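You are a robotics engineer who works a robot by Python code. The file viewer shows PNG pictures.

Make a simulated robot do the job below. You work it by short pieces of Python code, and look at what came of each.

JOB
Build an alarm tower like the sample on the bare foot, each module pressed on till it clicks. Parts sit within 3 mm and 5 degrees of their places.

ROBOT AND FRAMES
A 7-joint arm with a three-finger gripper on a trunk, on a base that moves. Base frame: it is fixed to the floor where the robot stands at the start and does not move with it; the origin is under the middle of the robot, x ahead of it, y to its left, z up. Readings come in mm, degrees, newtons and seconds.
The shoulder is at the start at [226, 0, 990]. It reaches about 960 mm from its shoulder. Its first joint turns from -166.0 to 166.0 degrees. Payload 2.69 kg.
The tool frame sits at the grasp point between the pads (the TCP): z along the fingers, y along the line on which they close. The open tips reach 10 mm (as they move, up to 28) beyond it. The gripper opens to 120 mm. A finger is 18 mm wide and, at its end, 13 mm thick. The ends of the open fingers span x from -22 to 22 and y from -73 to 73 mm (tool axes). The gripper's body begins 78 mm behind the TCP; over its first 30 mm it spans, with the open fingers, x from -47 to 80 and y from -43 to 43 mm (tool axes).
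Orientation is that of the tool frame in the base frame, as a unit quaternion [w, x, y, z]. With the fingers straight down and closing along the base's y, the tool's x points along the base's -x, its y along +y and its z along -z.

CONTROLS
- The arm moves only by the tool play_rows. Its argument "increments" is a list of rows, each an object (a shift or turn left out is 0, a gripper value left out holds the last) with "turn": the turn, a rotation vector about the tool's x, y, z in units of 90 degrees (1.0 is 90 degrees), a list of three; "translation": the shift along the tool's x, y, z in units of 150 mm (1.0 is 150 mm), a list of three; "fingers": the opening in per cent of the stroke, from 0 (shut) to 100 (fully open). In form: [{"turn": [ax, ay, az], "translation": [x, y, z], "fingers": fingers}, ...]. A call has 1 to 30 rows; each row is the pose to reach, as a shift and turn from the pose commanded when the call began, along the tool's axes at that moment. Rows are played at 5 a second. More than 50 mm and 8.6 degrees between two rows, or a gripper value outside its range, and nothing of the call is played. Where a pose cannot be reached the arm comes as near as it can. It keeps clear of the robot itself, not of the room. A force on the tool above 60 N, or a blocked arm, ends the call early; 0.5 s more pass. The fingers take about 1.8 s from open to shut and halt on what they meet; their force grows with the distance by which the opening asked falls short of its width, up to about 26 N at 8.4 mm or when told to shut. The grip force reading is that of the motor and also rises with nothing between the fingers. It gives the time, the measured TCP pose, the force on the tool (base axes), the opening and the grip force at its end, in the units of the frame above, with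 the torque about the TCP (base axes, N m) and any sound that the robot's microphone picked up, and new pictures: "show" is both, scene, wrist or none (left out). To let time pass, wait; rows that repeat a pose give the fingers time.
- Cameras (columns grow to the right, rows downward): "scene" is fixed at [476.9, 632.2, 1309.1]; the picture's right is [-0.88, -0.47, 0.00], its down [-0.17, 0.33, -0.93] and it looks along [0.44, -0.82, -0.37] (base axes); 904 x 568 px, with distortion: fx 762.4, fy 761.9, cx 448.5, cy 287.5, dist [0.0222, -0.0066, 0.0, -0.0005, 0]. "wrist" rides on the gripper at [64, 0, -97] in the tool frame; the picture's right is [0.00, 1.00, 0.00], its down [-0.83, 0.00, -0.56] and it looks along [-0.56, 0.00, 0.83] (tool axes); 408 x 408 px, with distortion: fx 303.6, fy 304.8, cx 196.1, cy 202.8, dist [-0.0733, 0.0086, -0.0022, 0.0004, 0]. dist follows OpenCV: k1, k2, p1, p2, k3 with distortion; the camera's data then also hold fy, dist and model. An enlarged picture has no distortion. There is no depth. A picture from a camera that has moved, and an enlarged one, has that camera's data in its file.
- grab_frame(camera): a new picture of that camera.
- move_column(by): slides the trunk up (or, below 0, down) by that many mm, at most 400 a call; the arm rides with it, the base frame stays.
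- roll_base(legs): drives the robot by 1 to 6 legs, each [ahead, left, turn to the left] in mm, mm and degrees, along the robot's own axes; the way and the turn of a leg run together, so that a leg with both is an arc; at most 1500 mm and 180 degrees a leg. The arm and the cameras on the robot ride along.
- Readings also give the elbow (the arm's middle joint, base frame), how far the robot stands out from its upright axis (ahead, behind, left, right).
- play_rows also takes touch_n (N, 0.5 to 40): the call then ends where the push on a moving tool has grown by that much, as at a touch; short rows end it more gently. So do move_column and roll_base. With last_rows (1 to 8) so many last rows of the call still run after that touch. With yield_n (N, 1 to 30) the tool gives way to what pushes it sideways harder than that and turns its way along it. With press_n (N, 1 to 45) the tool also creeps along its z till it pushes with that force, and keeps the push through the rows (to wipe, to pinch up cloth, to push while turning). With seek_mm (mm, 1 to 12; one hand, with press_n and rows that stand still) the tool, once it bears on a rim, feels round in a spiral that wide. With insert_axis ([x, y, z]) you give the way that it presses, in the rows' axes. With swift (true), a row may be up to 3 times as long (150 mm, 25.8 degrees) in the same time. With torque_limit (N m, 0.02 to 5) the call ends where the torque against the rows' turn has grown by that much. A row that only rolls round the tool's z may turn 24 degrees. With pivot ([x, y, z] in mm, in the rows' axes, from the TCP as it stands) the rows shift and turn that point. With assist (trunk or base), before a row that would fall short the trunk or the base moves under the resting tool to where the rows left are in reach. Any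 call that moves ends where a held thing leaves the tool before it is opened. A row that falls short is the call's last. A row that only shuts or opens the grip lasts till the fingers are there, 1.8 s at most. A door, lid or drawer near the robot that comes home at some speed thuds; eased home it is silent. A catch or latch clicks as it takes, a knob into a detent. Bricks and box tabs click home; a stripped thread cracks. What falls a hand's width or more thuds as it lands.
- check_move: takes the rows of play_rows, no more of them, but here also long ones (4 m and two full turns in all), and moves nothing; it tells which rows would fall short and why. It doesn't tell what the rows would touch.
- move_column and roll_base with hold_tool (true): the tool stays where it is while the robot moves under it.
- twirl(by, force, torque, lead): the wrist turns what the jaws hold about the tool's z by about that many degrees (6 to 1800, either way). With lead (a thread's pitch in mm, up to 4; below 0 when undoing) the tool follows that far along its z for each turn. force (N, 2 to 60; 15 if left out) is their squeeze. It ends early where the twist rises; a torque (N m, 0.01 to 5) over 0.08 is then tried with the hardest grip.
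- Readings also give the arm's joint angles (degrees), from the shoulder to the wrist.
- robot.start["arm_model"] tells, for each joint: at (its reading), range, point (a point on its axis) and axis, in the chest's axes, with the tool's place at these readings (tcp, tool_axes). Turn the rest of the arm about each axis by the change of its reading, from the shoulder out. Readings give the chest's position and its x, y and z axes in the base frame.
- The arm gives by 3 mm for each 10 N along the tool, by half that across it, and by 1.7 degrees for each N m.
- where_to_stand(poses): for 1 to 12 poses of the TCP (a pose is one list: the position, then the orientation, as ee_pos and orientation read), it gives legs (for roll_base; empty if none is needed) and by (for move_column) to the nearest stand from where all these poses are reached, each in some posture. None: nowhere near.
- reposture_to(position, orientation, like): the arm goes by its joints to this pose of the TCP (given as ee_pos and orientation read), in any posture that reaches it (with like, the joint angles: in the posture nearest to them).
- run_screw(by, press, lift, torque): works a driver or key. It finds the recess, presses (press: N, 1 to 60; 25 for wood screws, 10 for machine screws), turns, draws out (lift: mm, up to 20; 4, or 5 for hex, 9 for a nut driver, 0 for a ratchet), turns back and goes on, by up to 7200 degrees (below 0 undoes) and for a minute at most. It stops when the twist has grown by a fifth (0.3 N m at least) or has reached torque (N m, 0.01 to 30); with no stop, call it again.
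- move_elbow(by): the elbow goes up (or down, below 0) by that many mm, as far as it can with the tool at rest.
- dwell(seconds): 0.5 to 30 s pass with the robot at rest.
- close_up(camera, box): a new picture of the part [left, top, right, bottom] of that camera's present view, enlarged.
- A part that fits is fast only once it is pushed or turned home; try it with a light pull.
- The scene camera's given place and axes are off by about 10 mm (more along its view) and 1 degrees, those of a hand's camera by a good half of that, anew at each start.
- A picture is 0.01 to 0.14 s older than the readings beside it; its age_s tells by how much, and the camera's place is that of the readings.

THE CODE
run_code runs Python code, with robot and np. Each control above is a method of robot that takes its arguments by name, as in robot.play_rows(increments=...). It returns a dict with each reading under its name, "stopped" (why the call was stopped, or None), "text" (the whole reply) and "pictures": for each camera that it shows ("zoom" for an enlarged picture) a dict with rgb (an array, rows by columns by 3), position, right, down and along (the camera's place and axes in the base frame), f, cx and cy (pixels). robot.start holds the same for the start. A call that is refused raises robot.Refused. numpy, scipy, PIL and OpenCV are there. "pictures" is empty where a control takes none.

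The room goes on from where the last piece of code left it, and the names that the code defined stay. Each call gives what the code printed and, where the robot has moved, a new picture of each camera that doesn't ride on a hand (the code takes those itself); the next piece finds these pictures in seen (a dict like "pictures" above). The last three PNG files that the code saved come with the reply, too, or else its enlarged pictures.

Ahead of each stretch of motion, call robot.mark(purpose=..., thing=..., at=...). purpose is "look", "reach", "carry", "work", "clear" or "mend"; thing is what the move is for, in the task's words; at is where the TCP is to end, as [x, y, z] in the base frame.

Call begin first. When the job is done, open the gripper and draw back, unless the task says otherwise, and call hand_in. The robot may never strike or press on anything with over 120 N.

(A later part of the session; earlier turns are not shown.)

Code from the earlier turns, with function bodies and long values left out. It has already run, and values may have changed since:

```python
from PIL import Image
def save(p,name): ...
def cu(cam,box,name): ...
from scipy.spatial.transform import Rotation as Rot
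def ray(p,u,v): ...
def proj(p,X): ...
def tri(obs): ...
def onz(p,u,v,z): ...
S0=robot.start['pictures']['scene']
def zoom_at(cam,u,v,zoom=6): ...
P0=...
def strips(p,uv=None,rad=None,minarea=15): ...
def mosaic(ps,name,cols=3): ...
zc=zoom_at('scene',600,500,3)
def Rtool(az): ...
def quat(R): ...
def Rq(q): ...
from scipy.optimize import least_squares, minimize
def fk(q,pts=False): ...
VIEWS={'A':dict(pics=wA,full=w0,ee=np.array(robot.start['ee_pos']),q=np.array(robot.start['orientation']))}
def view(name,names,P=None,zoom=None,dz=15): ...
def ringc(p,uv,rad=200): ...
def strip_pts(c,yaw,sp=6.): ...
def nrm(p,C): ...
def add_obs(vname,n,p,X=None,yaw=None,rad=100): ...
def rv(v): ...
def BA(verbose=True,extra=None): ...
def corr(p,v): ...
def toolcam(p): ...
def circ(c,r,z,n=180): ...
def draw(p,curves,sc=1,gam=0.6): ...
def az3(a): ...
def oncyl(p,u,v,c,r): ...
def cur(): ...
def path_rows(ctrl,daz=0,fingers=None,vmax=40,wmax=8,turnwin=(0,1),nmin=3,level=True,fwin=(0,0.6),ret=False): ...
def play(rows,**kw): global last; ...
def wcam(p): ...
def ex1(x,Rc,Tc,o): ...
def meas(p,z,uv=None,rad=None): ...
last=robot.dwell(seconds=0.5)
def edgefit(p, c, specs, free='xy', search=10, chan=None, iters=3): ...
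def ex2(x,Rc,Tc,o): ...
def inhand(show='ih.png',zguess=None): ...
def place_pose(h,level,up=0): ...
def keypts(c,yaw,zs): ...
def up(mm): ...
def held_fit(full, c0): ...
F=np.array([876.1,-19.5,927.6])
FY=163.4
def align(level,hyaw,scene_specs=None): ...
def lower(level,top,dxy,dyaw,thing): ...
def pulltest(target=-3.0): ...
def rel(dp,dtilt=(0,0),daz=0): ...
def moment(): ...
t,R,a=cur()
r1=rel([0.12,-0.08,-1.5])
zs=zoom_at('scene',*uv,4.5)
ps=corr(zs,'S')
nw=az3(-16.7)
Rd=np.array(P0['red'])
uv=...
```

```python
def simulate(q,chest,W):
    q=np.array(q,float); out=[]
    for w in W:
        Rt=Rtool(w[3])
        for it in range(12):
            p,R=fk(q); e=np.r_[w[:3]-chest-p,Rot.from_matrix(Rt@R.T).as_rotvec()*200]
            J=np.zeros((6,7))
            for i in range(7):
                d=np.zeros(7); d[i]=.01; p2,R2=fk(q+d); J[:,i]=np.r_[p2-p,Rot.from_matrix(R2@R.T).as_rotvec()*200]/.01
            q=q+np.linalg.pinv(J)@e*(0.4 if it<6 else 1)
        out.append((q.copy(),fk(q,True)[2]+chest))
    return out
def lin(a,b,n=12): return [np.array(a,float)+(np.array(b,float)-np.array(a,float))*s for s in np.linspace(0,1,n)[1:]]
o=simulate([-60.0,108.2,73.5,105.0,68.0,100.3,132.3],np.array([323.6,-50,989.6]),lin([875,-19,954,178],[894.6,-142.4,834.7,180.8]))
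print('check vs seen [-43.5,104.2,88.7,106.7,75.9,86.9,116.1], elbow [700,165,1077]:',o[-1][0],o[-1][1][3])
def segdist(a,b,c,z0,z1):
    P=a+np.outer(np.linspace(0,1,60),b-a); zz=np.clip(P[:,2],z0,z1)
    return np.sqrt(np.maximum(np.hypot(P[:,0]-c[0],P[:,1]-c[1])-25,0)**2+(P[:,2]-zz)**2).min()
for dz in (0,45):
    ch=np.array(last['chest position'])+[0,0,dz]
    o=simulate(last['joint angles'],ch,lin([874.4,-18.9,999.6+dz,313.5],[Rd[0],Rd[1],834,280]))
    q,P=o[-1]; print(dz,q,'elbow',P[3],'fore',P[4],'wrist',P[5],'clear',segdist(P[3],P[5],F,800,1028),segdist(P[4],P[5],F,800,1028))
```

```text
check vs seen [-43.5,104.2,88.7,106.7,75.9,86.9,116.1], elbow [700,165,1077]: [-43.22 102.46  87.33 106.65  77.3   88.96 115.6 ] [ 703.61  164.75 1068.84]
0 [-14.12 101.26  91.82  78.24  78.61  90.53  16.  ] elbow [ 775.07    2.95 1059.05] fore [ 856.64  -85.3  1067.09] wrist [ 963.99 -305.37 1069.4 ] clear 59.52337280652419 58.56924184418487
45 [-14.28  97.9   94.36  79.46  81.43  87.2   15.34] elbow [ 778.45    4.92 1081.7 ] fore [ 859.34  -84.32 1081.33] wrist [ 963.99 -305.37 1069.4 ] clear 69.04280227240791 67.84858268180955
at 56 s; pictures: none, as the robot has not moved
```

```python
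def with_elbow(q,chest,w,ez):
    Rt=Rtool(w[3])
    def f(x):
        p,R,P=fk(x,True); return np.r_[w[:3]-chest-p,Rot.from_matrix(Rt@R.T).as_rotvec()*200,P[3,2]+chest[2]-ez]
    return least_squares(f,q).x
ch=np.array(last['chest position'])+[0,0,45]
w=np.array([874.4,-18.9,1044.6,313.5])
for de in (40,55):
    q=with_elbow(np.array(last['joint angles']),ch,w,1143+45+de); print(de,q)
    Wp=lin(w,[885,-50,1075,311],4)+lin([885,-50,1075,311],[Rd[0],Rd[1],960,280],8)+lin([Rd[0],Rd[1],960,280],[Rd[0],Rd[1],834,280],4)
    for (qq,P),ww in zip(simulate(q,ch,Wp),Wp):
        print(ww,qq,'elbow',P[3],'clear',round(segdist(P[3],P[5],F,800,1028)))
```

```text
40 [-62.48 121.19  77.14 100.7   56.88  95.22   3.13]
[ 877.93  -29.27 1054.73  312.67] [-60.65 121.95  76.93  99.    56.23  96.12   3.37] elbow [ 601.49  196.66 1232.16] clear 254
[ 881.47  -39.63 1064.87  311.83] [-58.75 122.71  76.8   97.21  55.63  97.06   3.65] elbow [ 608.1   188.38 1236.2 ] clear 261
[ 885.  -50. 1075.  311.] [-56.8  123.47  76.74  95.31  55.09  98.02   3.97] elbow [ 614.6   179.73 1240.12] clear 267
[ 896.28  -86.48 1058.57  306.57] [-50.86 122.53  79.3   94.61  56.49  96.47   4.6 ] elbow [ 640.14  161.75 1233.96] clear 249
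[ 907.55 -122.95 1042.14  302.14] [-44.7  121.33  81.96  93.15  58.13  95.2    5.66] elbow [ 665.2   140.6  1226.28] clear 233
[ 918.83 -159.43 1025.71  297.71] [-38.41 119.87  84.62  90.92  59.95  94.2    7.21] elbow [ 689.    116.36 1217.05] clear 216
[ 930.11 -195.91 1009.29  293.29] [-32.07 118.17  87.2   87.9   61.9   93.46   9.32] elbow [ 710.83   89.17 1206.31] clear 200
[ 941.38 -232.39  992.86  288.86] [-25.7  116.23  89.64  84.05  63.92  92.95  12.03] elbow [ 730.05   59.16 1194.19] clear 185
[ 952.66 -268.86  976.43  284.43] [-19.29 114.12  91.91  79.3   65.95  92.63  15.42] elbow [ 746.09   26.41 1180.87] clear 171
[ 963.94 -305.34  960.    280.  ] [-12.79 111.84  93.99  73.53  67.95  92.49  19.55] elbow [ 758.41   -9.13 1166.49] clear 158
[ 963.94 -305.34  918.    280.  ] [-13.43 109.01  96.05  76.4   70.11  88.84  18.26] elbow [ 764.23   -3.83 1148.64] clear 135
[ 963.94 -305.34  876.    280.  ] [-13.67 106.11  98.36  78.36  72.49  85.37  17.21] elbow [ 769.55   -0.89 1129.84] clear 112
[ 963.94 -305.34  834.    280.  ] [-13.57 103.11 100.82  79.46  74.99  82.05  16.41] elbow [ 774.26   -0.08 1110.1 ] clear 90
55 [-63.25 124.28  79.34 100.7   54.38  92.61   4.92]
[ 877.93  -29.27 1054.73  312.67] [-61.41 124.98  79.15  99.    53.74  93.59   5.15] elbow [ 593.61  190.05 1246.68] clear 256
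[ 881.47  -39.63 1064.87  311.83] [-59.52 125.67  79.03  97.21  53.14  94.6    5.42] elbow [ 600.08  182.06 1250.24] clear 264
[ 885.  -50. 1075.  311.] [-57.56 126.35  79.    95.31  52.6   95.63   5.73] elbow [ 606.5   173.71 1253.67] clear 271
[ 896.28  -86.48 1058.57  306.57] [-51.42 125.33  81.61  94.61  54.02  94.14   6.23] elbow [ 632.43  156.48 1247.25] clear 254
[ 907.55 -122.95 1042.14  302.14] [-45.08 124.02  84.31  93.15  55.68  92.94   7.14] elbow [ 658.05  136.08 1239.16] clear 238
[ 918.83 -159.43 1025.71  297.71] [-38.63 122.41  87.01  90.92  57.53  92.03   8.53] elbow [ 682.53  112.55 1229.35] clear 223
[ 930.11 -195.91 1009.29  293.29] [-32.14 120.52  89.61  87.9   59.5   91.4   10.47] elbow [ 705.11   86.02 1217.9 ] clear 208
[ 941.38 -232.39  992.86  288.86] [-25.66 118.4   92.06  84.05  61.55  91.02  13.02] elbow [ 725.12   56.59 1204.96] clear 193
[ 952.66 -268.86  976.43  284.43] [-19.17 116.07  94.33  79.3   63.61  90.86  16.25] elbow [ 741.94   24.34 1190.68] clear 179
[ 963.94 -305.34  960.    280.  ] [-12.62 113.57  96.39  73.53  65.64  90.89  20.24] elbow [ 755.03  -10.78 1175.22] clear 166
[ 963.94 -305.34  918.    280.  ] [-13.19 110.81  98.43  76.4   67.8   87.15  18.9 ] elbow [ 761.25   -5.81 1157.9 ] clear 143
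[ 963.94 -305.34  876.    280.  ] [-13.35 107.93 100.72  78.36  70.16  83.62  17.81] elbow [ 767.08   -3.22 1139.46] clear 120
[ 963.94 -305.34  834.    280.  ] [-13.17 104.94 103.17  79.46  72.66  80.25  16.94] elbow [ 772.37   -2.74 1119.93] clear 97
at 56 s; pictures: none, as the robot has not moved
```

```python
t,R,a=cur()
robot.mark(purpose='clear',thing='blue module',at=[float(t[0]),float(t[1]),float(t[2]+44)])
last=robot.move_column(by=44); print(last['text'])
t,R,a=cur()
rows,W=path_rows([[t[0]+6,t[1]-10,1085],[Rd[0],Rd[1],1060],[Rd[0],Rd[1],950]],daz=282-a,vmax=36,turnwin=(0.1,0.7),ret=True)
for (qq,P),ww in zip(simulate(last['joint angles'],np.array(last['chest position']),W),W):
    print(ww,qq,'elbow',P[3],'clear',round(segdist(P[3],P[5],F,800,1028)))
print(robot.check_move(increments=rows)['text'])
```

```text
t: 57.2
ee_pos: [874.7, -18.3, 1042.4]
orientation: [-0.002, 0.919, -0.395, 0.002]
ft_force: [0.1, -0.5, 0.6]
ft_torque: [0.03, 0.03, 0.01]
opening: 78.8
grasp_force: 0.0
joint angles: [-60.3, 113.4, 71.7, 101.0, 63.3, 101.8, -0.8]
elbow: [613.8, 217.3, 1186.7]
trunk travel left (down, up): [-611.0, 3.0]
robot x, y, heading: [200.3, -48.7, -0.1]
stands out: [745.0, 306.0, 340.0, 306.0]
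chest position: [324.4, -50.0, 1033.6]
chest axes: [[1.0, 0.0, -0.0003], [0.0, 1.0, 0.0], [0.0003, 0.0, 1.0]]
[ 877.36  -24.34 1054.11  313.48] [-59.04 114.43  71.23  99.08  62.2  102.94  -0.83] elbow [ 619.21  209.83 1192.78] clear 244
[ 885.03  -46.34 1067.49  313.11] [-55.29 116.01  71.55  96.15  61.32 103.64  -1.76] elbow [ 633.34  192.82 1201.47] clear 250
[ 895.18  -78.03 1073.84  308.42] [-49.9  116.68  72.44  93.13  61.47 104.16   0.54] elbow [ 654.22  170.66 1204.74] clear 247
[ 905.21 -110.41 1075.34  303.74] [-44.4  116.93  73.75  90.19  62.08 104.36   2.98] elbow [ 674.2   147.2  1205.38] clear 240
[ 915.09 -142.86 1074.31  299.05] [-38.84 116.87  75.28  87.04  63.   104.46   5.72] elbow [ 692.76  122.23 1204.25] clear 231
[ 924.85 -175.25 1071.63  294.37] [-33.22 116.57  76.93  83.57  64.17 104.54   8.84] elbow [ 709.57   95.65 1201.72] clear 221
[ 934.48 -207.3  1066.08  289.68] [-27.65 115.95  78.71  79.9   65.61 104.48  12.32] elbow [ 724.48   68.14 1197.29] clear 210
[ 943.79 -238.27 1055.88  285.  ] [-22.35 114.89  80.58  76.35  67.32 104.1   16.09] elbow [ 737.36   41.05 1190.33] clear 196
[ 952.26 -266.47 1039.18  282.  ] [-17.76 113.43  82.63  73.42  69.1  103.07  18.39] elbow [ 747.9    16.85 1180.84] clear 182
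[ 958.93 -288.66 1014.6   282.  ] [-14.52 111.55  84.81  71.94  70.77 101.17  17.7 ] elbow [ 756.16   -0.38 1168.78] clear 167
[ 962.81 -301.57  983.63  282.  ] [-13.12 109.25  86.72  72.43  72.46  98.68  16.8 ] elbow [ 762.71   -7.35 1154.14] clear 150
[ 963.82 -304.96  961.3   282.  ] [-13.09 107.63  87.87  73.66  73.58  96.84  16.12] elbow [ 766.12   -6.73 1143.86] clear 138
[ 963.94 -305.34  950.    282.  ] [-13.28 106.83  88.42  74.46  74.14  95.91  15.77] elbow [ 767.54   -5.23 1138.71] clear 132
every row is in reach
at 57 s; pictures: scene
```

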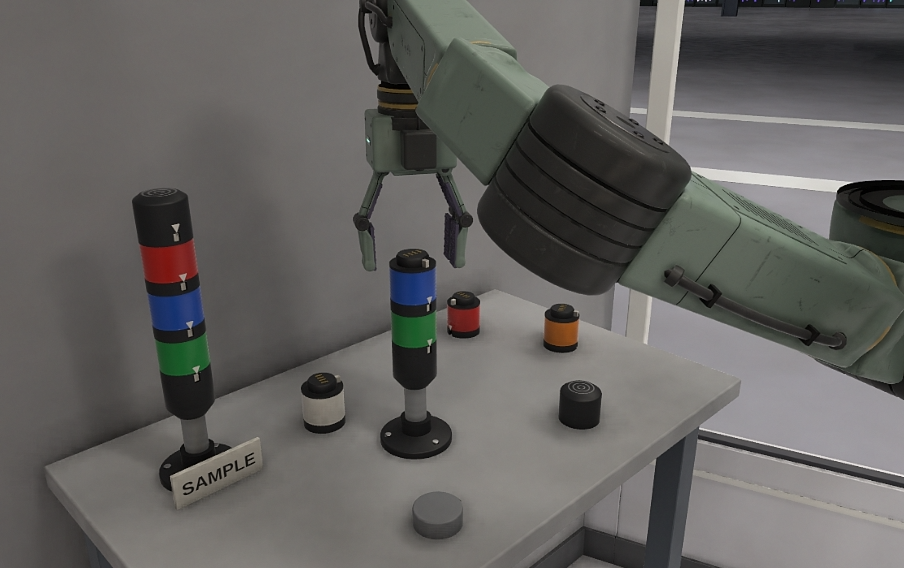

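```python
robot.mark(purpose='reach',thing='red module',at=[float(Rd[0]),float(Rd[1]),833.5])
play(rows)
view('H',['red','buzz','orange'],dz=8)
meas(wcam(VIEWS['H']['pics']['red']),Rd[2])
ch=np.array(last['chest position']); t,R,a=cur(); w=np.r_[t,a]
for de in (0,50,70):
    q=np.array(last['joint angles']); q=with_elbow(q,ch,w,fk(q,True)[2][3,2]+ch[2]+de)
    qq,P=simulate(q,ch,lin(w,[Rd[0],Rd[1],834,282],4))[-1]
    print(de,q,'->',qq,'elbow',P[3],'clear',round(segdist(P[3],P[5],F,800,1028)))
```

```text
t: 60.3
ee_pos: [964.2, -305.6, 951.2]
orientation: [0.0, 0.778, -0.629, 0.0]
ft_force: [0.3, -0.4, 0.2]
ft_torque: [0.02, 0.03, -0.01]
opening: 78.8
grasp_force: 0.1
joint angles: [-13.1, 106.8, 88.4, 74.3, 74.3, 95.9, 15.8]
elbow: [766.3, -4.9, 1138.2]
joints allow a turn about the tool's z of: [150.0, -190.0]
trunk travel left (down, up): [-611.0, 3.0]
robot x, y, heading: [200.3, -48.7, -0.1]
stands out: [826.0, 306.0, 306.0, 344.0]
chest position: [324.1, -50.1, 1033.6]
chest axes: [[1.0, -0.0001, 0.0001], [0.0001, 1.0, 0.0001], [-0.0001, -0.0001, 1.0]]
az 282.09 tilt [ 0. -0.]
H ['red', 'buzz'] [ 977.3 -369.3 1047.7] [-0.9774, -0.211, -0.0018] [-0.1159, 0.544, -0.8311]
[379, 380, 377, 372] [ 963.3  -304.18  856.77] len 18.17 yaw 67.19 age 0.03
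0 [-13.17 106.78  88.24  74.2   74.25  96.13  15.78] -> [-14.43  98.4   94.74  79.62  80.87  86.89  13.41] elbow [ 778.12    4.66 1083.27] clear 70
50 [-12.25 116.64 101.73  74.2   61.21  86.98  19.52] -> [-12.29 108.74 107.96  79.62  67.75  76.74  16.28] elbow [ 767.71   -9.57 1138.91] clear 112
70 [-10.98 120.81 108.05  74.2   55.31  83.3   21.8 ] -> [-10.54 113.01 114.08  79.62  61.72  72.6   18.31] elbow [ 761.24  -20.14 1161.03] clear 130
at 60 s; pictures: scene, v_H.png
```

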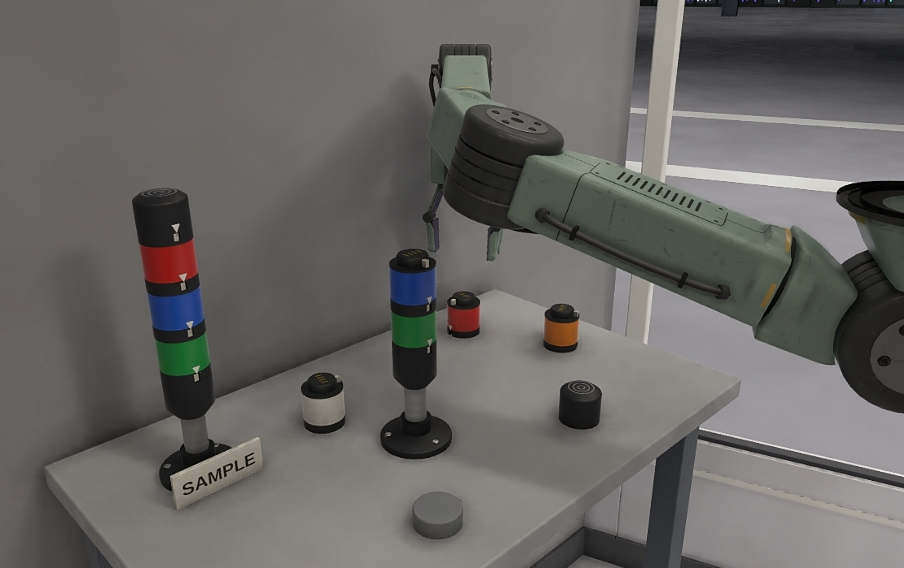

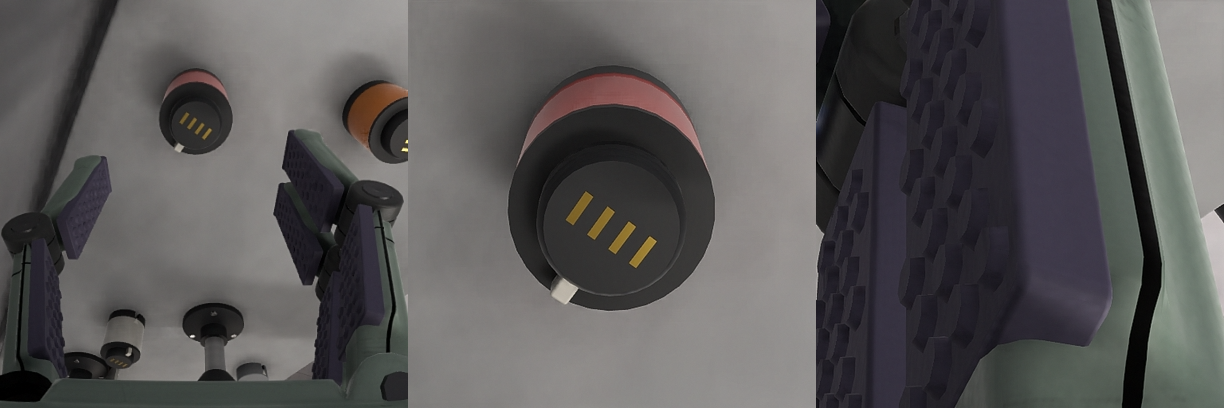

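```python
add_obs('H','red',wcam(VIEWS['H']['pics']['red']))
last=robot.move_elbow(by=60); print(last['text'])
t,R,a=cur()
full=robot.grab_frame(camera='wrist')['pictures']['wrist']
pz=wcam(zoom_at('wrist',*proj(wcam(full),Rd)[0],3))
c=meas(pz,Rd[2])
tgt=[c[0],c[1],833.6]
rows,W=path_rows([[tgt[0],tgt[1],900],tgt],vmax=26,ret=True)
qq,P=simulate(last['joint angles'],np.array(last['chest position']),W)[-1]
cl=segdist(P[3],P[5],F,800,1028); print('clear',cl)
if cl>105 and np.linalg.norm(c-Rd)<5:
    play(rows)
    ih0=inhand(zguess=cur()[0][2]-Rd[2])
    if ih0 is not None and np.abs(ih0[0][:2]).max()<2.5:
        play([dict(fingers=0)])
        ih1=inhand(zguess=cur()[0][2]-Rd[2])
```

```text
H red True [379, 380, 377, 372] [1.33 5.13]
t: 61.3
ee_pos: [964.2, -305.7, 951.2]
orientation: [0.0, 0.777, -0.629, 0.0]
ft_force: [0.0, -0.6, -1.0]
ft_torque: [-0.03, -0.04, 0.02]
opening: 78.8
grasp_force: 0.1
joint angles: [-11.3, 119.6, 106.2, 74.2, 57.1, 84.3, 21.2]
elbow: [743.0, -21.5, 1201.9]
trunk travel left (down, up): [-611.0, 3.0]
robot x, y, heading: [200.2, -48.7, -0.1]
stands out: [827.0, 306.0, 306.0, 344.0]
chest position: [323.3, -49.4, 1033.0]
chest axes: [[1.0, 0.0, 0.0001], [0.0, 1.0, 0.0], [-0.0001, 0.0, 1.0]]
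[422, 417, 415, 414] [ 963.37 -304.14  856.77] len 18.17 yaw 67.14 age 0.037
clear 124.66873269901794
t: 63.0
ee_pos: [962.1, -305.0, 831.7]
orientation: [0.0, 0.777, -0.629, 0.0]
ft_force: [0.4, -0.1, 0.1]
ft_torque: [0.02, 0.0, -0.04]
opening: 78.8
grasp_force: 0.2
joint angles: [-13.6, 104.7, 102.9, 80.0, 73.1, 80.3, 14.8]
elbow: [772.6, -0.8, 1117.6]
joints allow a turn about the tool's z of: [150.0, -200.0]
trunk travel left (down, up): [-611.0, 3.0]
robot x, y, heading: [200.3, -48.7, -0.1]
stands out: [826.0, 306.0, 306.0, 342.0]
chest position: [323.0, -50.1, 1035.1]
chest axes: [[1.0, 0.0, -0.0001], [0.0, 1.0, 0.0], [0.0001, 0.0, 1.0]]
az 282.02 tilt [ 0. -0.]
in hand (tool frame) top [  0.44  -0.16 -25.89] yaw 35.11130558997331 res 0.07931560913704061 [917, 873, 866, 813]
 at z -25.070081293280168 [ -0.31  -0.16 -25.07]
t: 64.4
ee_pos: [962.0, -305.0, 831.9]
orientation: [0.0, 0.777, -0.629, 0.0]
ft_force: [-0.3, -0.2, 0.0]
mean force: [-0.26, -0.11, 0.06]
ft_torque: [-0.01, -0.01, 0.03]
opening: 49.2
grasp_force: 25.6
joint angles: [-13.6, 104.7, 102.9, 80.0, 73.1, 80.3, 14.8]
elbow: [772.6, -0.8, 1117.6]
joints allow a turn about the tool's z of: [150.0, -200.0]
trunk travel left (down, up): [-611.0, 3.0]
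robot x, y, heading: [200.3, -48.7, -0.1]
stands out: [814.0, 306.0, 306.0, 342.0]
chest position: [323.0, -50.1, 1035.1]
chest axes: [[1.0, 0.0, 0.0], [0.0, 1.0, 0.0], [0.0, 0.0, 1.0]]
az 282.02 tilt [ 0. -0.]
in hand (tool frame) top [  0.51  -0.   -25.8 ] yaw 34.9281052838612 res 0.13148178507364605 [916, 873, 848, 801]
 at z -24.870081293280236 [ -0.34   0.01 -24.87]
at 64 s; pictures: scene, ih.png
```

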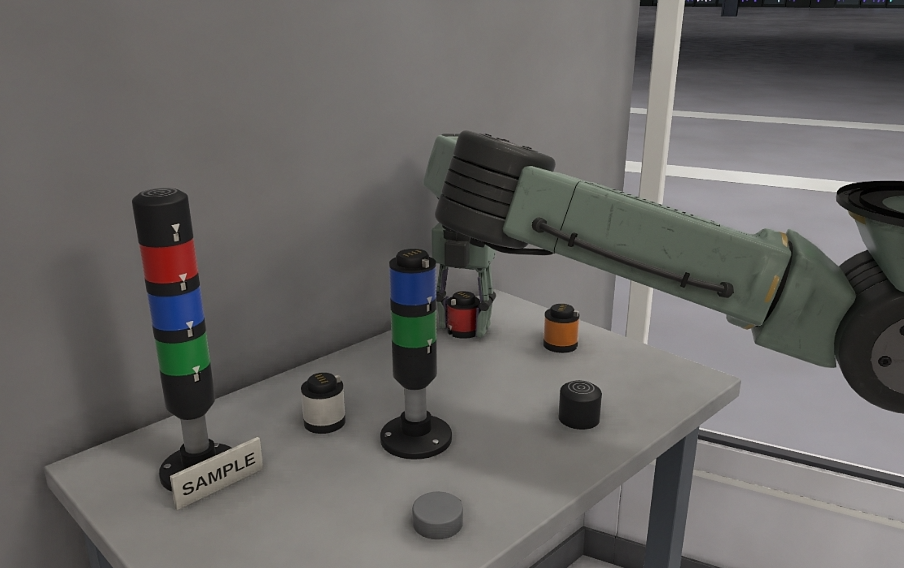

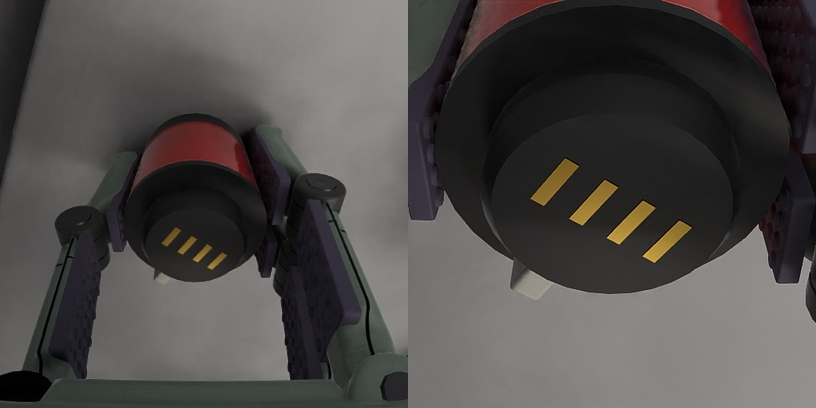

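```python
hf=held_fit(ih1[1],ih1[0][:3])
h=np.r_[hf[0],214.95]
F=np.array([875.7,-19.4,927.6])
tp,taz=place_pose(h,3,30)
p0,_,a0=cur()
rows,W=path_rows([[p0[0],p0[1],900],[880,-225,1095],[tp[0],tp[1],1118],tp],daz=taz-a0,vmax=36,wmax=8.3,turnwin=(0.2,0.95),ret=True)
for (qq,P),ww in zip(simulate(last['joint angles'],np.array(last['chest position']),W),W):
    dw=80-(ww[:3]-Rd)@nw; da=np.radians(ww[3]-343.3)
    print(ww,'j2 %.0f j6 %.0f'%(qq[1],qq[5]),'arm clear',round(segdist(P[3],P[5],F,800,1028)),'cam-wall',round(dw-90*np.cos(da)-15*abs(np.sin(da))),'to tower',round(np.linalg.norm(ww[:2]-F[:2])))
print(robot.check_move(increments=rows)['text'])
```

```text
held by edges (array([  0.36,  -0.  , -25.41]), 0.37, 119) bottom (array([  0.41,   0.03, -25.41]), 0.13, 63)
[ 961.57 -304.58  846.09  282.02] j2 106 j6 81 arm clear 103 cam-wall 26 to tower 298
[ 958.51 -301.59  874.16  282.02] j2 108 j6 83 arm clear 119 cam-wall 30 to tower 294
[ 951.52 -294.77  908.28  282.02] j2 111 j6 86 arm clear 139 cam-wall 39 to tower 286
[ 942.61 -286.08  939.48  285.71] j2 114 j6 88 arm clear 160 cam-wall 45 to tower 275
[ 932.9  -276.61  967.51  293.9 ] j2 117 j6 89 arm clear 181 cam-wall 48 to tower 263
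[ 922.14 -266.11  994.79  302.09] j2 120 j6 90 arm clear 203 cam-wall 54 to tower 251
[ 911.11 -253.7  1021.11  310.27] j2 123 j6 91 arm clear 226 cam-wall 62 to tower 237
[ 900.96 -237.46 1045.64  318.46] j2 126 j6 92 arm clear 247 cam-wall 72 to tower 220
[ 892.16 -216.94 1067.28  326.65] j2 129 j6 93 arm clear 267 cam-wall 84 to tower 198
[ 885.23 -192.22 1084.81  334.84] j2 132 j6 93 arm clear 284 cam-wall 97 to tower 173
[ 880.54 -164.16 1097.37  343.03] j2 134 j6 93 arm clear 296 cam-wall 110 to tower 145
[ 878.08 -134.08 1104.86  351.22] j2 135 j6 93 arm clear 304 cam-wall 120 to tower 115
[ 877.25 -103.14 1108.3   359.4 ] j2 136 j6 93 arm clear 308 cam-wall 131 to tower 84
[ 876.54  -72.04 1109.21  367.59] j2 137 j6 93 arm clear 310 cam-wall 143 to tower 53
[ 875.85  -41.25 1105.12  375.78] j2 138 j6 91 arm clear 308 cam-wall 156 to tower 22
[ 875.43  -22.75 1093.4   378.35] j2 137 j6 90 arm clear 298 cam-wall 164 to tower 3
[ 875.36  -19.52 1082.19  378.35] j2 137 j6 89 arm clear 288 cam-wall 165 to tower 0
every row is in reach
at 64 s; pictures: scene, 228_zoom.png
```

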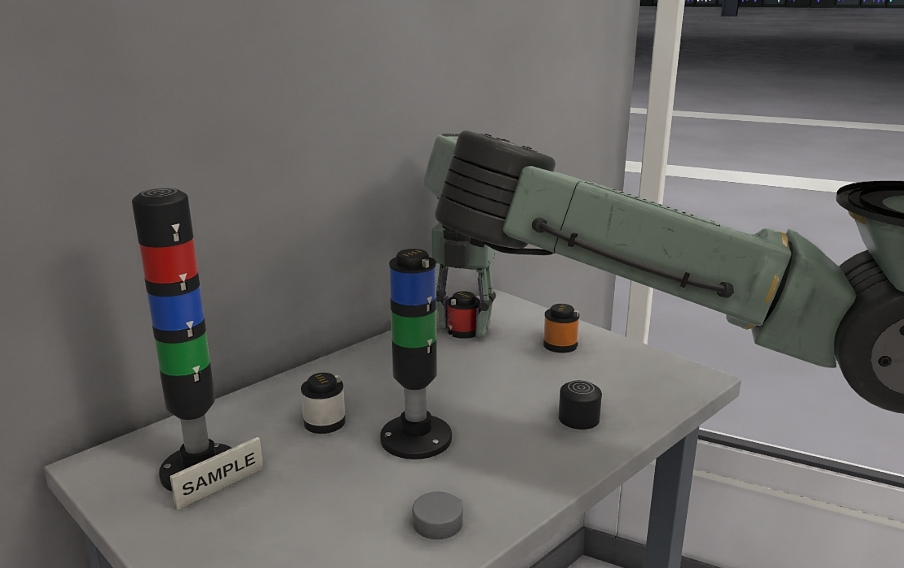

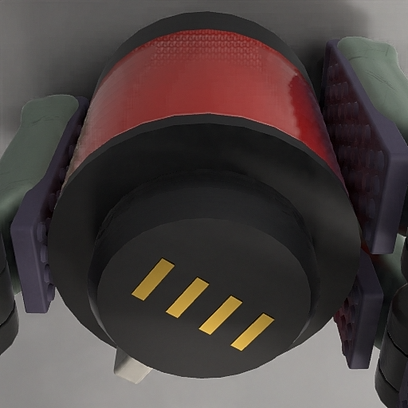

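```python
robot.mark(purpose='carry',thing='red module',at=[float(v) for v in place_pose(h,3)[0]])
play(rows)
def align(level,hyaw,scene_specs=None):
    ih=inhand(); hf=held_fit(ih[1],ih[0][:3])
    t,R,a=cur(); T=F+[0,0,50*(level-1)]
    uv=proj(toolcam(ih[1]),[22,0,55])[0]; pw=wcam(zoom_at('wrist',*uv,3.2))
    ef=edgefit(pw,T,[(25,-13.3,a-60,a+60)],search=12); print('tower top by wrist',ef,ef[0]-T)
    top=t+R@hf[1]; bot=t+R@(hf[1]+[0,0,60.4]); yy=ih[0][3]; yy+=180*round((hyaw-yy)/180); print('held',top,bot,'yaw',(a-yy)%360)
    print('correction',ef[0][:2]-bot[:2],'dyaw',FY-(a-yy)%360)
    uv=proj(corr(S0,'S'),T+[0,0,8])[0]; ps=corr(zoom_at('scene',*uv),'S')
    try:
        print('scene: tower',edgefit(ps,T,[(25,-13.3,45,195),(25,-49.4,45,145)],free='xz',search=8),'held',edgefit(ps,np.r_[top[0],T[1],top[2]],scene_specs or [(25,-49.4,80,150),(25,-60.4,60,150)],free='xz',search=8))
    except Exception as e: print('scene',e)
    Image.fromarray(draw(pw,[circ(ef[0],25,T[2]-13.3)],2)).save('o2.png')
    Image.fromarray(draw(ps,[circ(T,25,T[2]-10.3,90),circ(T,25,top[2]-60.4,90),T+25*az3(FY)+np.outer(np.arange(0,45,2),[0,0,1])],1)).save('o1.png')
    return ef[0],top,(a-yy)%360,bot
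al=align(3,215,[(25,-49.4,40,95),(25,-60.4,40,100),(25,-60.4,175,200),(25,-49.4,175,200)])
```

```text
t: 68.2
ee_pos: [875.8, -18.9, 1083.3]
orientation: [-0.001, 0.987, 0.16, -0.001]
ft_force: [0.3, 0.2, -0.9]
ft_torque: [0.03, -0.02, 0.0]
opening: 49.2
grasp_force: 25.1
joint angles: [-58.7, 116.2, 69.3, 95.6, 60.7, 105.8, -64.2]
elbow: [618.5, 205.4, 1205.3]
joints allow a turn about the tool's z of: [240.0, -110.0]
trunk travel left (down, up): [-611.0, 3.0]
robot x, y, heading: [200.3, -48.7, -0.1]
stands out: [765.0, 306.0, 327.0, 306.0]
chest position: [323.1, -50.1, 1034.7]
chest axes: [[1.0, -0.0001, -0.0002], [0.0001, 1.0, -0.0001], [0.0002, 0.0001, 1.0]]
az 18.42 tilt [-0.13  0.09]
in hand (tool frame) top [  0.64  -0.01 -25.91] yaw 34.715373144697445 res 0.12171413200064762 [958, 896, 862, 816]
held by edges (array([  0.38,  -0.02, -25.44]), 0.39, 119) bottom (array([  0.45,  -0.  , -25.44]), 0.23, 63)
tower top by wrist (array([ 874.26,  -19.68, 1027.6 ]), 0.16, 40) [-1.44 -0.28  0.  ]
held [ 876.28  -18.8  1108.74] [ 876.14  -18.7  1048.34] yaw 163.70067371090911
correction [-1.88 -0.98] dyaw -0.3006737109091091
scene: tower (array([ 876.06,  -19.4 , 1027.65]), 0.12, 50) held (array([ 878.62,  -19.4 , 1108.45]), 0.13, 54)
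at 68 s; pictures: scene, ih.png, o2.png, o1.png
```

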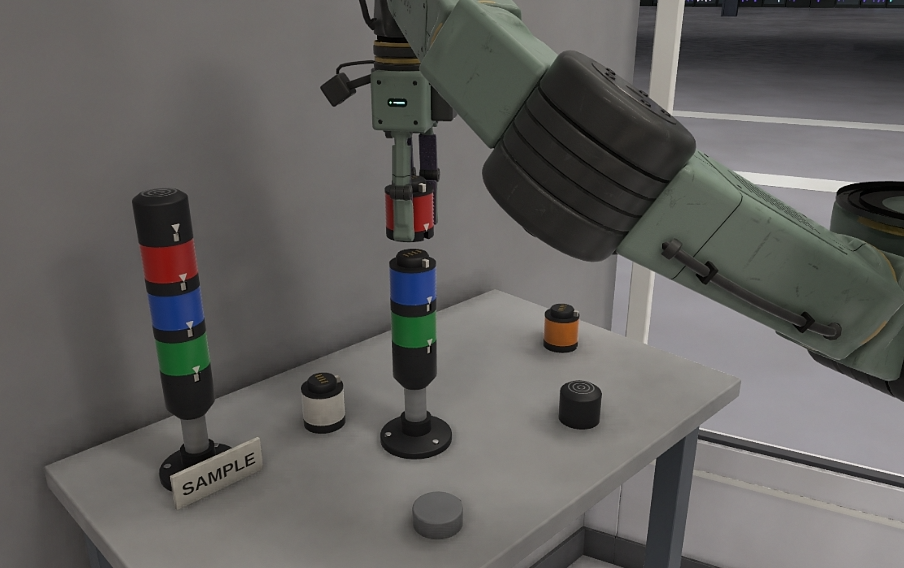

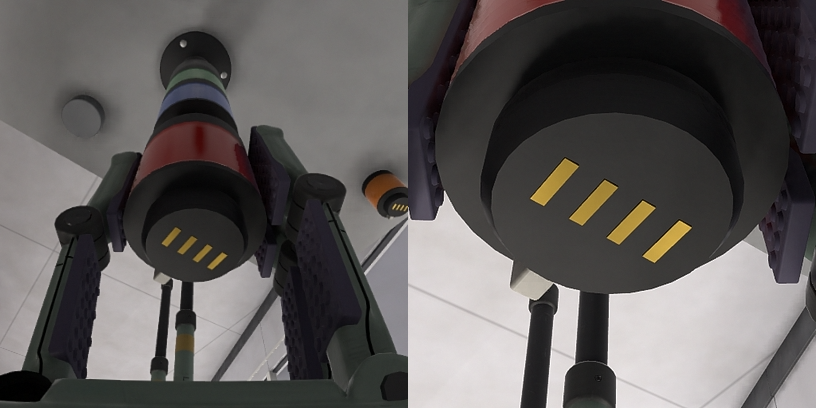

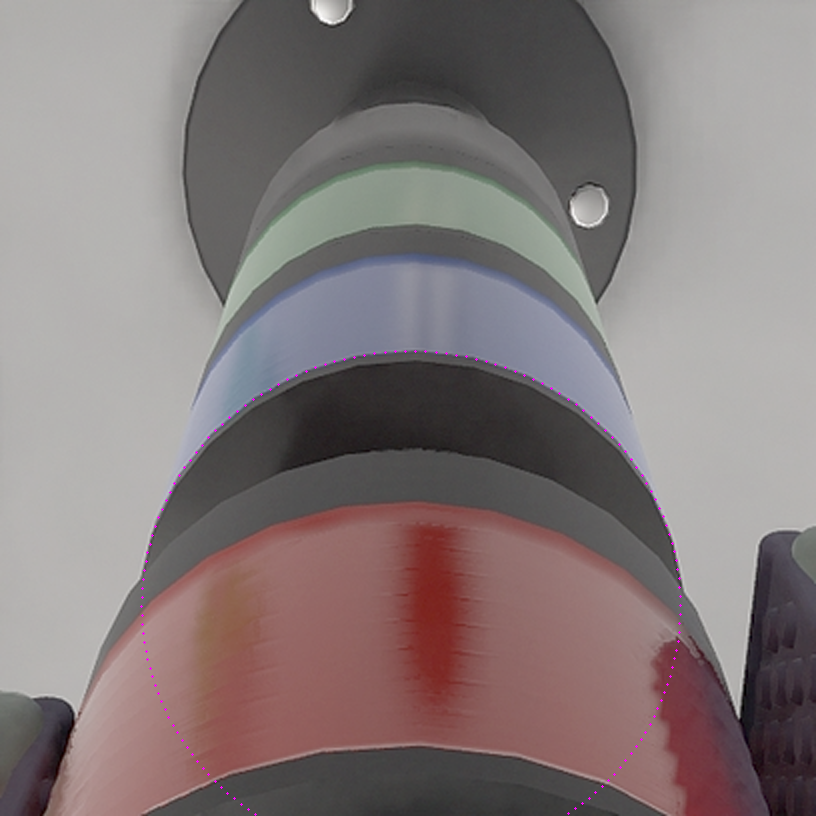

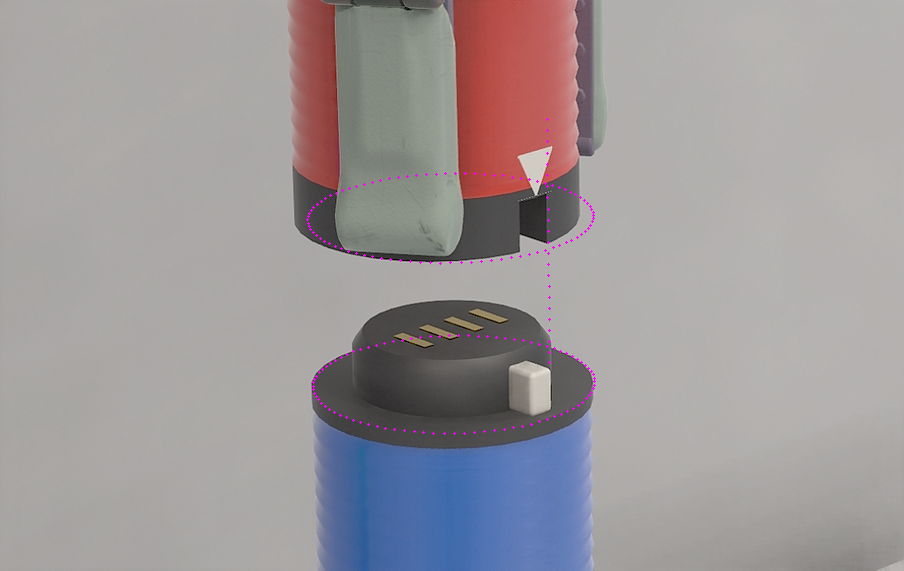

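```python
def lower(level,top,dxy,dyaw,thing,gap=2.5):
    t,R,a=cur()
    zfin=t[2]-(top[2]-(F[2]+50*level))
    tgt=[t[0]+dxy[0],t[1]+dxy[1],zfin+gap]
    robot.mark(purpose='work',thing=thing,at=[float(tgt[0]),float(tgt[1]),float(zfin)])
    rows=path_rows([[tgt[0],tgt[1],t[2]-4],[tgt[0],tgt[1],t[2]-16],tgt],daz=dyaw,vmax=4,level=False,turnwin=(0,.5)); print('zfin',zfin)
    play(rows,touch_n=6)
    return zfin
zfin=lower(3,al[1],[-1.9,-1.0],-0.15,'red module')
def towercheck(n,zoom=3.2,name='o2.png'):
    uv=proj(corr(S0,'S'),F+[0,0,25*n-5])[0]; zs=zoom_at('scene',*uv,zoom); save(zs,name); ps=corr(zs,'S')
    for k in range(1,min(n,3)+1): print(k,edgefit(ps,F+[0,0,50*k],[(25,-49.4,45,150),(25,-13.3,45,190)],free='xz',search=6))
T=F+[0,0,100]
uv=proj(corr(S0,'S'),T+[0,0,8])[0]; zs=zoom_at('scene',*uv); save(zs,'o1.png'); ps=corr(zs,'S')
print(edgefit(ps,[876,-19.4,cur()[0][2]+25.2],[(25,-49.4,40,85),(25,-60.4,40,85),(25,-49.4,130,150),(25,-49.4,175,200)],free='xz',search=8))
```

```text
zfin 1052.1637217680936
t: 70.8
ee_pos: [875.0, -19.5, 1057.4]
orientation: [0.0, 0.987, 0.16, 0.0]
ft_force: [0.5, -0.7, -0.6]
ft_torque: [-0.05, -0.06, 0.01]
opening: 49.2
grasp_force: 25.8
joint angles: [-59.7, 114.5, 70.6, 99.1, 62.1, 103.3, -65.3]
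elbow: [616.9, 211.8, 1189.8]
joints allow a turn about the tool's z of: [240.0, -110.0]
trunk travel left (down, up): [-611.0, 3.0]
robot x, y, heading: [200.3, -48.7, -0.1]
stands out: [763.0, 306.0, 335.0, 306.0]
chest position: [323.0, -50.2, 1034.7]
chest axes: [[1.0, -0.0001, -0.0001], [0.0001, 1.0, 0.0001], [0.0001, -0.0001, 1.0]]
stopped in row 10: the force on the tool changed by as much as was asked; the commanded pose now lies on the row's line, as far along as the tool got
az 18.42 tilt [0. 0.]
(array([ 876.39,  -19.4 , 1082.96]), 0.13, 44)
at 71 s; pictures: scene, o1.png
```

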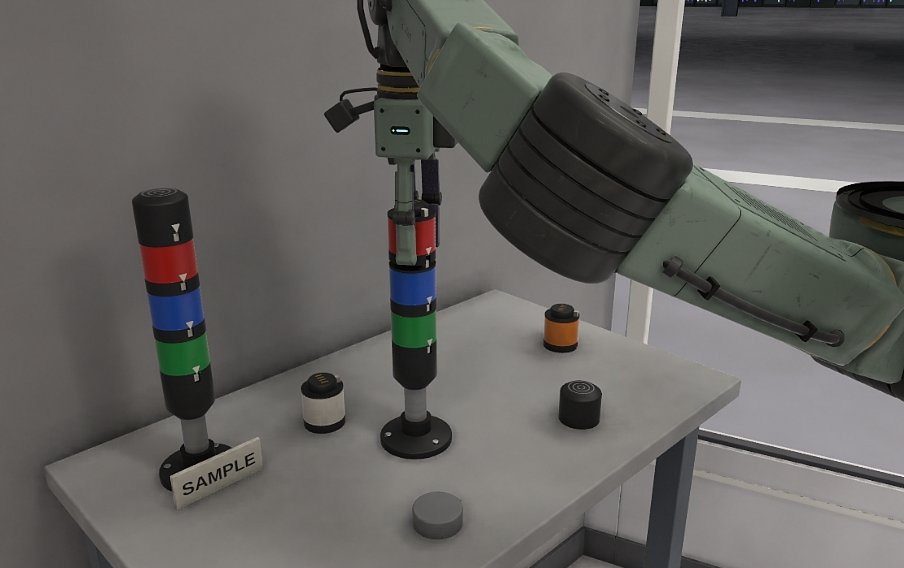

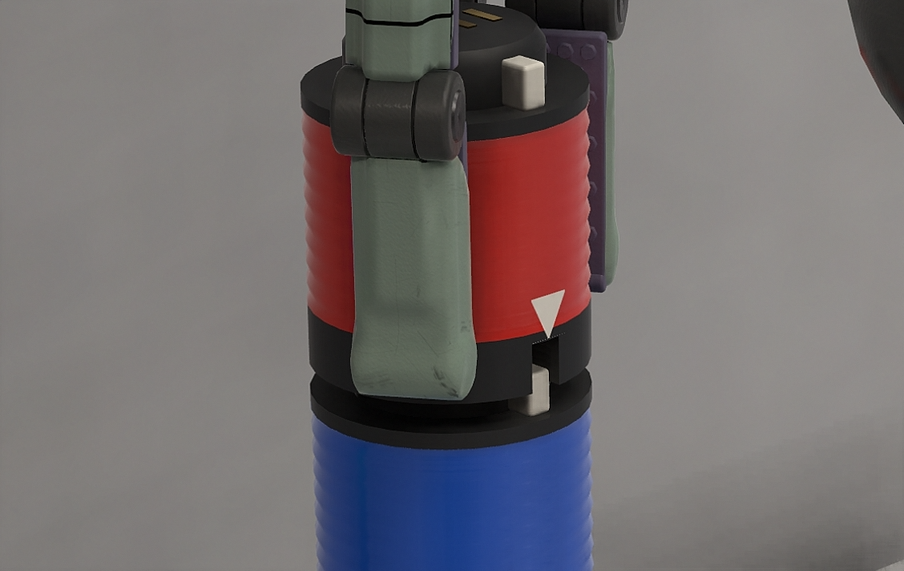

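```python
play([{}]*8,press_n=14)
moment()
zs=zoom_at('scene',*uv); save(zs,'o1.png')
towercheck(3)
```

```text
t: 72.5
ee_pos: [874.3, -20.4, 1056.4]
orientation: [0.0, 0.987, 0.158, 0.003]
ft_force: [2.4, -1.6, 13.3]
mean force: [1.68, -1.16, 11.26]
ft_torque: [-0.06, -0.09, 0.02]
opening: 49.2
grasp_force: 25.1
joint angles: [-59.9, 114.3, 70.7, 99.5, 62.3, 102.9, -65.4]
elbow: [616.5, 212.5, 1194.4]
joints allow a turn about the tool's z of: [240.0, -110.0]
trunk travel left (down, up): [-611.0, 3.0]
robot x, y, heading: [200.3, -48.7, -0.1]
stands out: [762.0, 306.0, 336.0, 306.0]
chest position: [323.1, -49.9, 1033.3]
chest axes: [[1.0, -0.0001, 0.0008], [0.0001, 1.0, 0.0002], [-0.0008, -0.0002, 1.0]]
az 18.19 tilt [0.34 0.05]
moment at foot joint [0.1  0.14 0.02] F [ 1.68 -1.16 11.26]
1 (array([876.23, -19.4 , 977.44]), 0.13, 83)
2 (array([ 876.23,  -19.4 , 1027.43]), 0.12, 83)
3 (array([ 881.02,  -19.4 , 1078.04]), 1.24, 83)
at 73 s; pictures: scene, o1.png, o2.png
```

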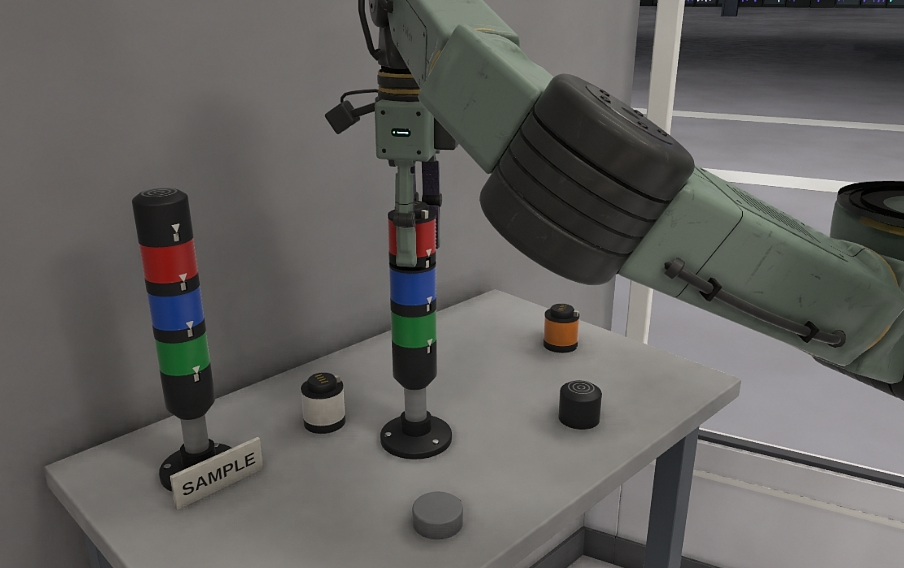

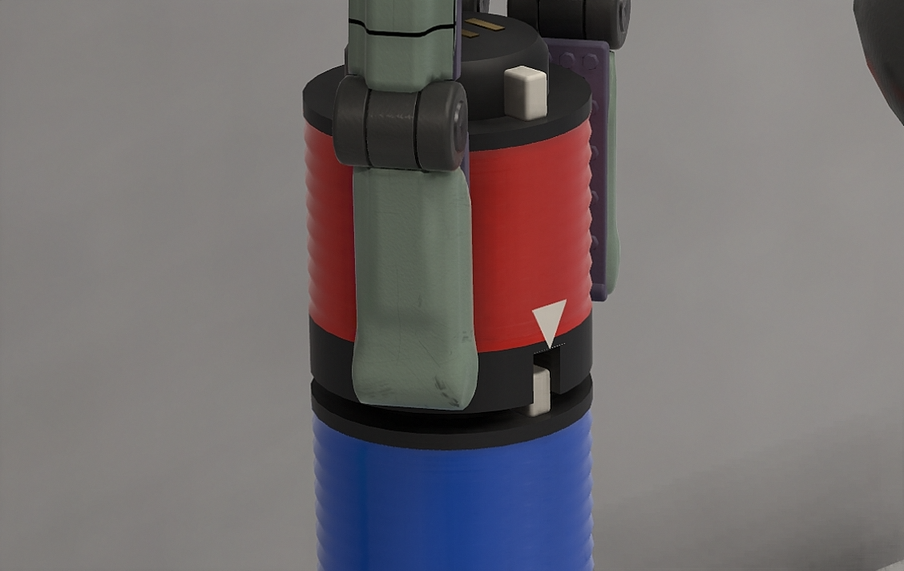

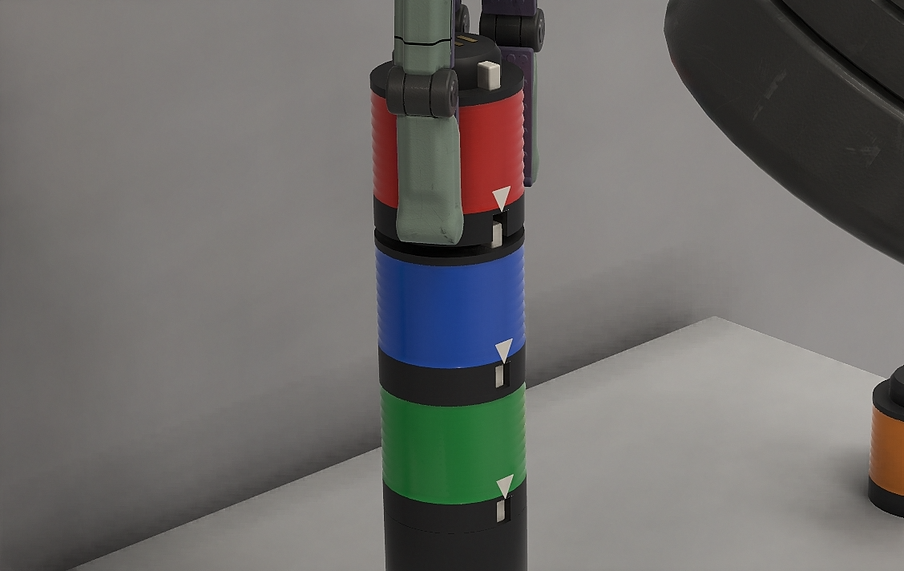

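```python
r1=rel([0.4,-0.27,0])
play([rel([0.2,-0.14,0])]+[r1]*5,press_n=14)
moment()
zs=zoom_at('scene',*uv); save(zs,'o1.png')
ih3=inhand()
```

```text
t: 74.0
ee_pos: [874.2, -19.7, 1053.7]
orientation: [0.002, 0.987, 0.16, 0.002]
ft_force: [0.4, -2.8, 9.6]
mean force: [0.33, -1.04, 11.35]
ft_torque: [-0.07, -0.03, 0.0]
opening: 49.2
grasp_force: 25.7
joint angles: [-59.8, 114.1, 71.0, 99.6, 62.4, 102.8, -65.3]
elbow: [613.2, 214.1, 1190.4]
joints allow a turn about the tool's z of: [240.0, -110.0]
trunk travel left (down, up): [-611.0, 3.0]
robot x, y, heading: [200.3, -48.7, -0.1]
stands out: [763.0, 306.0, 336.0, 306.0]
chest position: [323.1, -50.0, 1033.2]
chest axes: [[1.0, -0.0002, 0.0008], [0.0002, 1.0, 0.0002], [-0.0008, -0.0002, 1.0]]
heard: snap
az 18.42 tilt [ 0.26 -0.19]
moment at foot joint [0.07 0.01 0.  ] F [ 0.33 -1.04 11.35]
in hand (tool frame) top [  0.58   0.01 -25.89] yaw 34.70864707229551 res 0.06193203855738716 [944, 883, 845, 808]
at 74 s; pictures: scene, o1.png, ih.png
```

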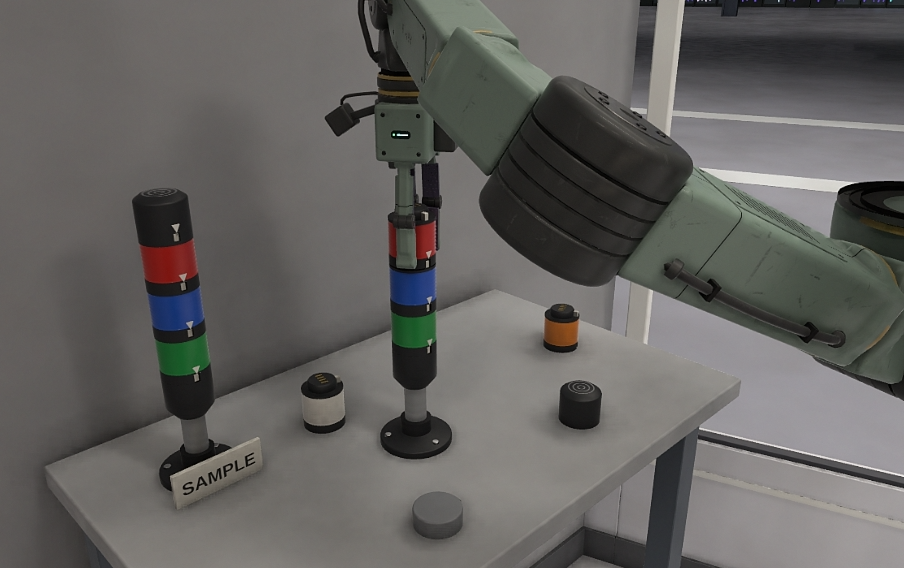

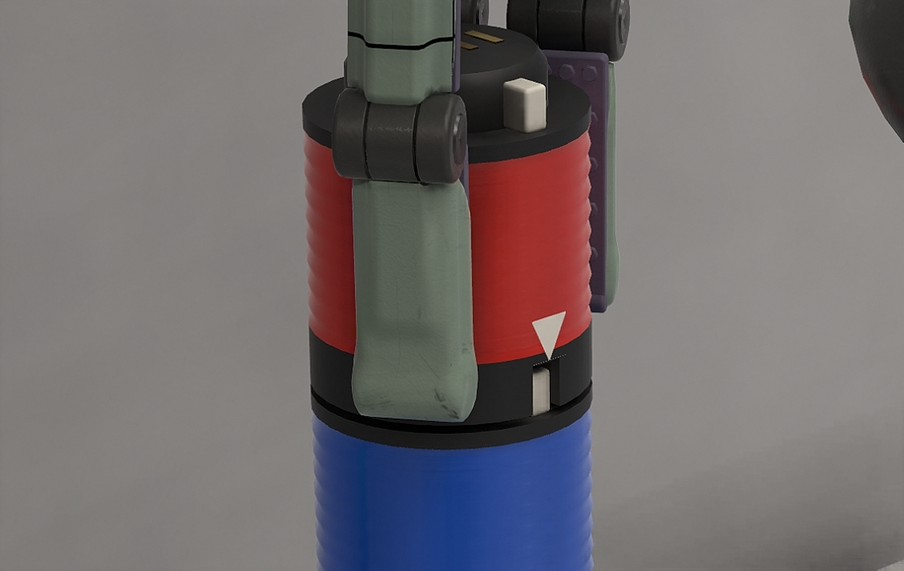

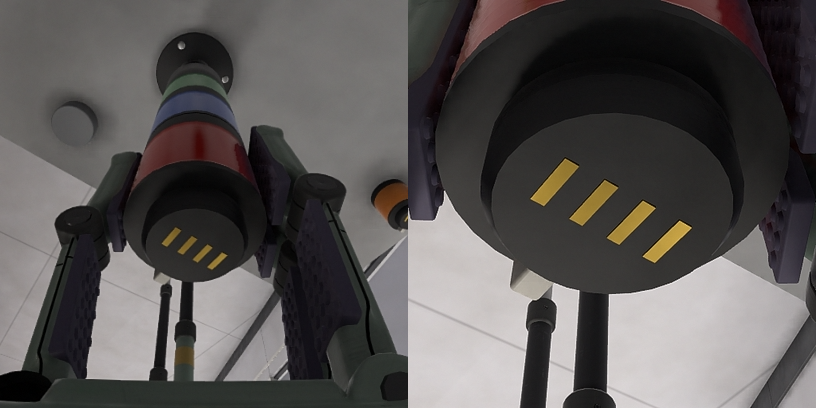

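```python
play([{}]*5,press_n=16)
moment()
zs=zoom_at('scene',*uv); save(zs,'o1.png'); ps=corr(zs,'S')
print(edgefit(ps,[876,-19.4,1077.6],[(25,-49.4,40,85),(25,-13.3,130,190),(25,-49.4,130,150),(25,-49.4,175,200)],free='xz',search=8))
towercheck(3)
```

```text
t: 75.2
ee_pos: [874.0, -19.7, 1052.7]
orientation: [0.002, 0.987, 0.16, 0.002]
ft_force: [1.4, -1.3, 16.2]
mean force: [0.98, -1.37, 13.2]
ft_torque: [-0.04, 0.05, 0.02]
opening: 49.2
grasp_force: 26.1
joint angles: [-59.8, 114.0, 71.1, 99.7, 62.5, 102.7, -65.4]
elbow: [613.2, 214.1, 1190.4]
joints allow a turn about the tool's z of: [240.0, -110.0]
trunk travel left (down, up): [-611.0, 3.0]
robot x, y, heading: [200.3, -48.8, -0.1]
stands out: [763.0, 306.0, 336.0, 306.0]
chest position: [322.9, -49.9, 1033.4]
chest axes: [[1.0, -0.0002, 0.0011], [0.0002, 1.0, 0.0002], [-0.0011, -0.0002, 1.0]]
az 18.42 tilt [ 0.26 -0.19]
moment at foot joint [0.14 0.18 0.02] F [ 0.98 -1.37 13.2 ]
(array([ 876.17,  -19.4 , 1077.5 ]), 0.13, 49)
1 (array([876.24, -19.4 , 977.43]), 0.13, 83)
2 (array([ 876.25,  -19.4 , 1027.48]), 0.12, 83)
3 (array([ 876.12,  -19.4 , 1077.58]), 0.26, 83)
at 75 s; pictures: scene, o1.png, o2.png
```

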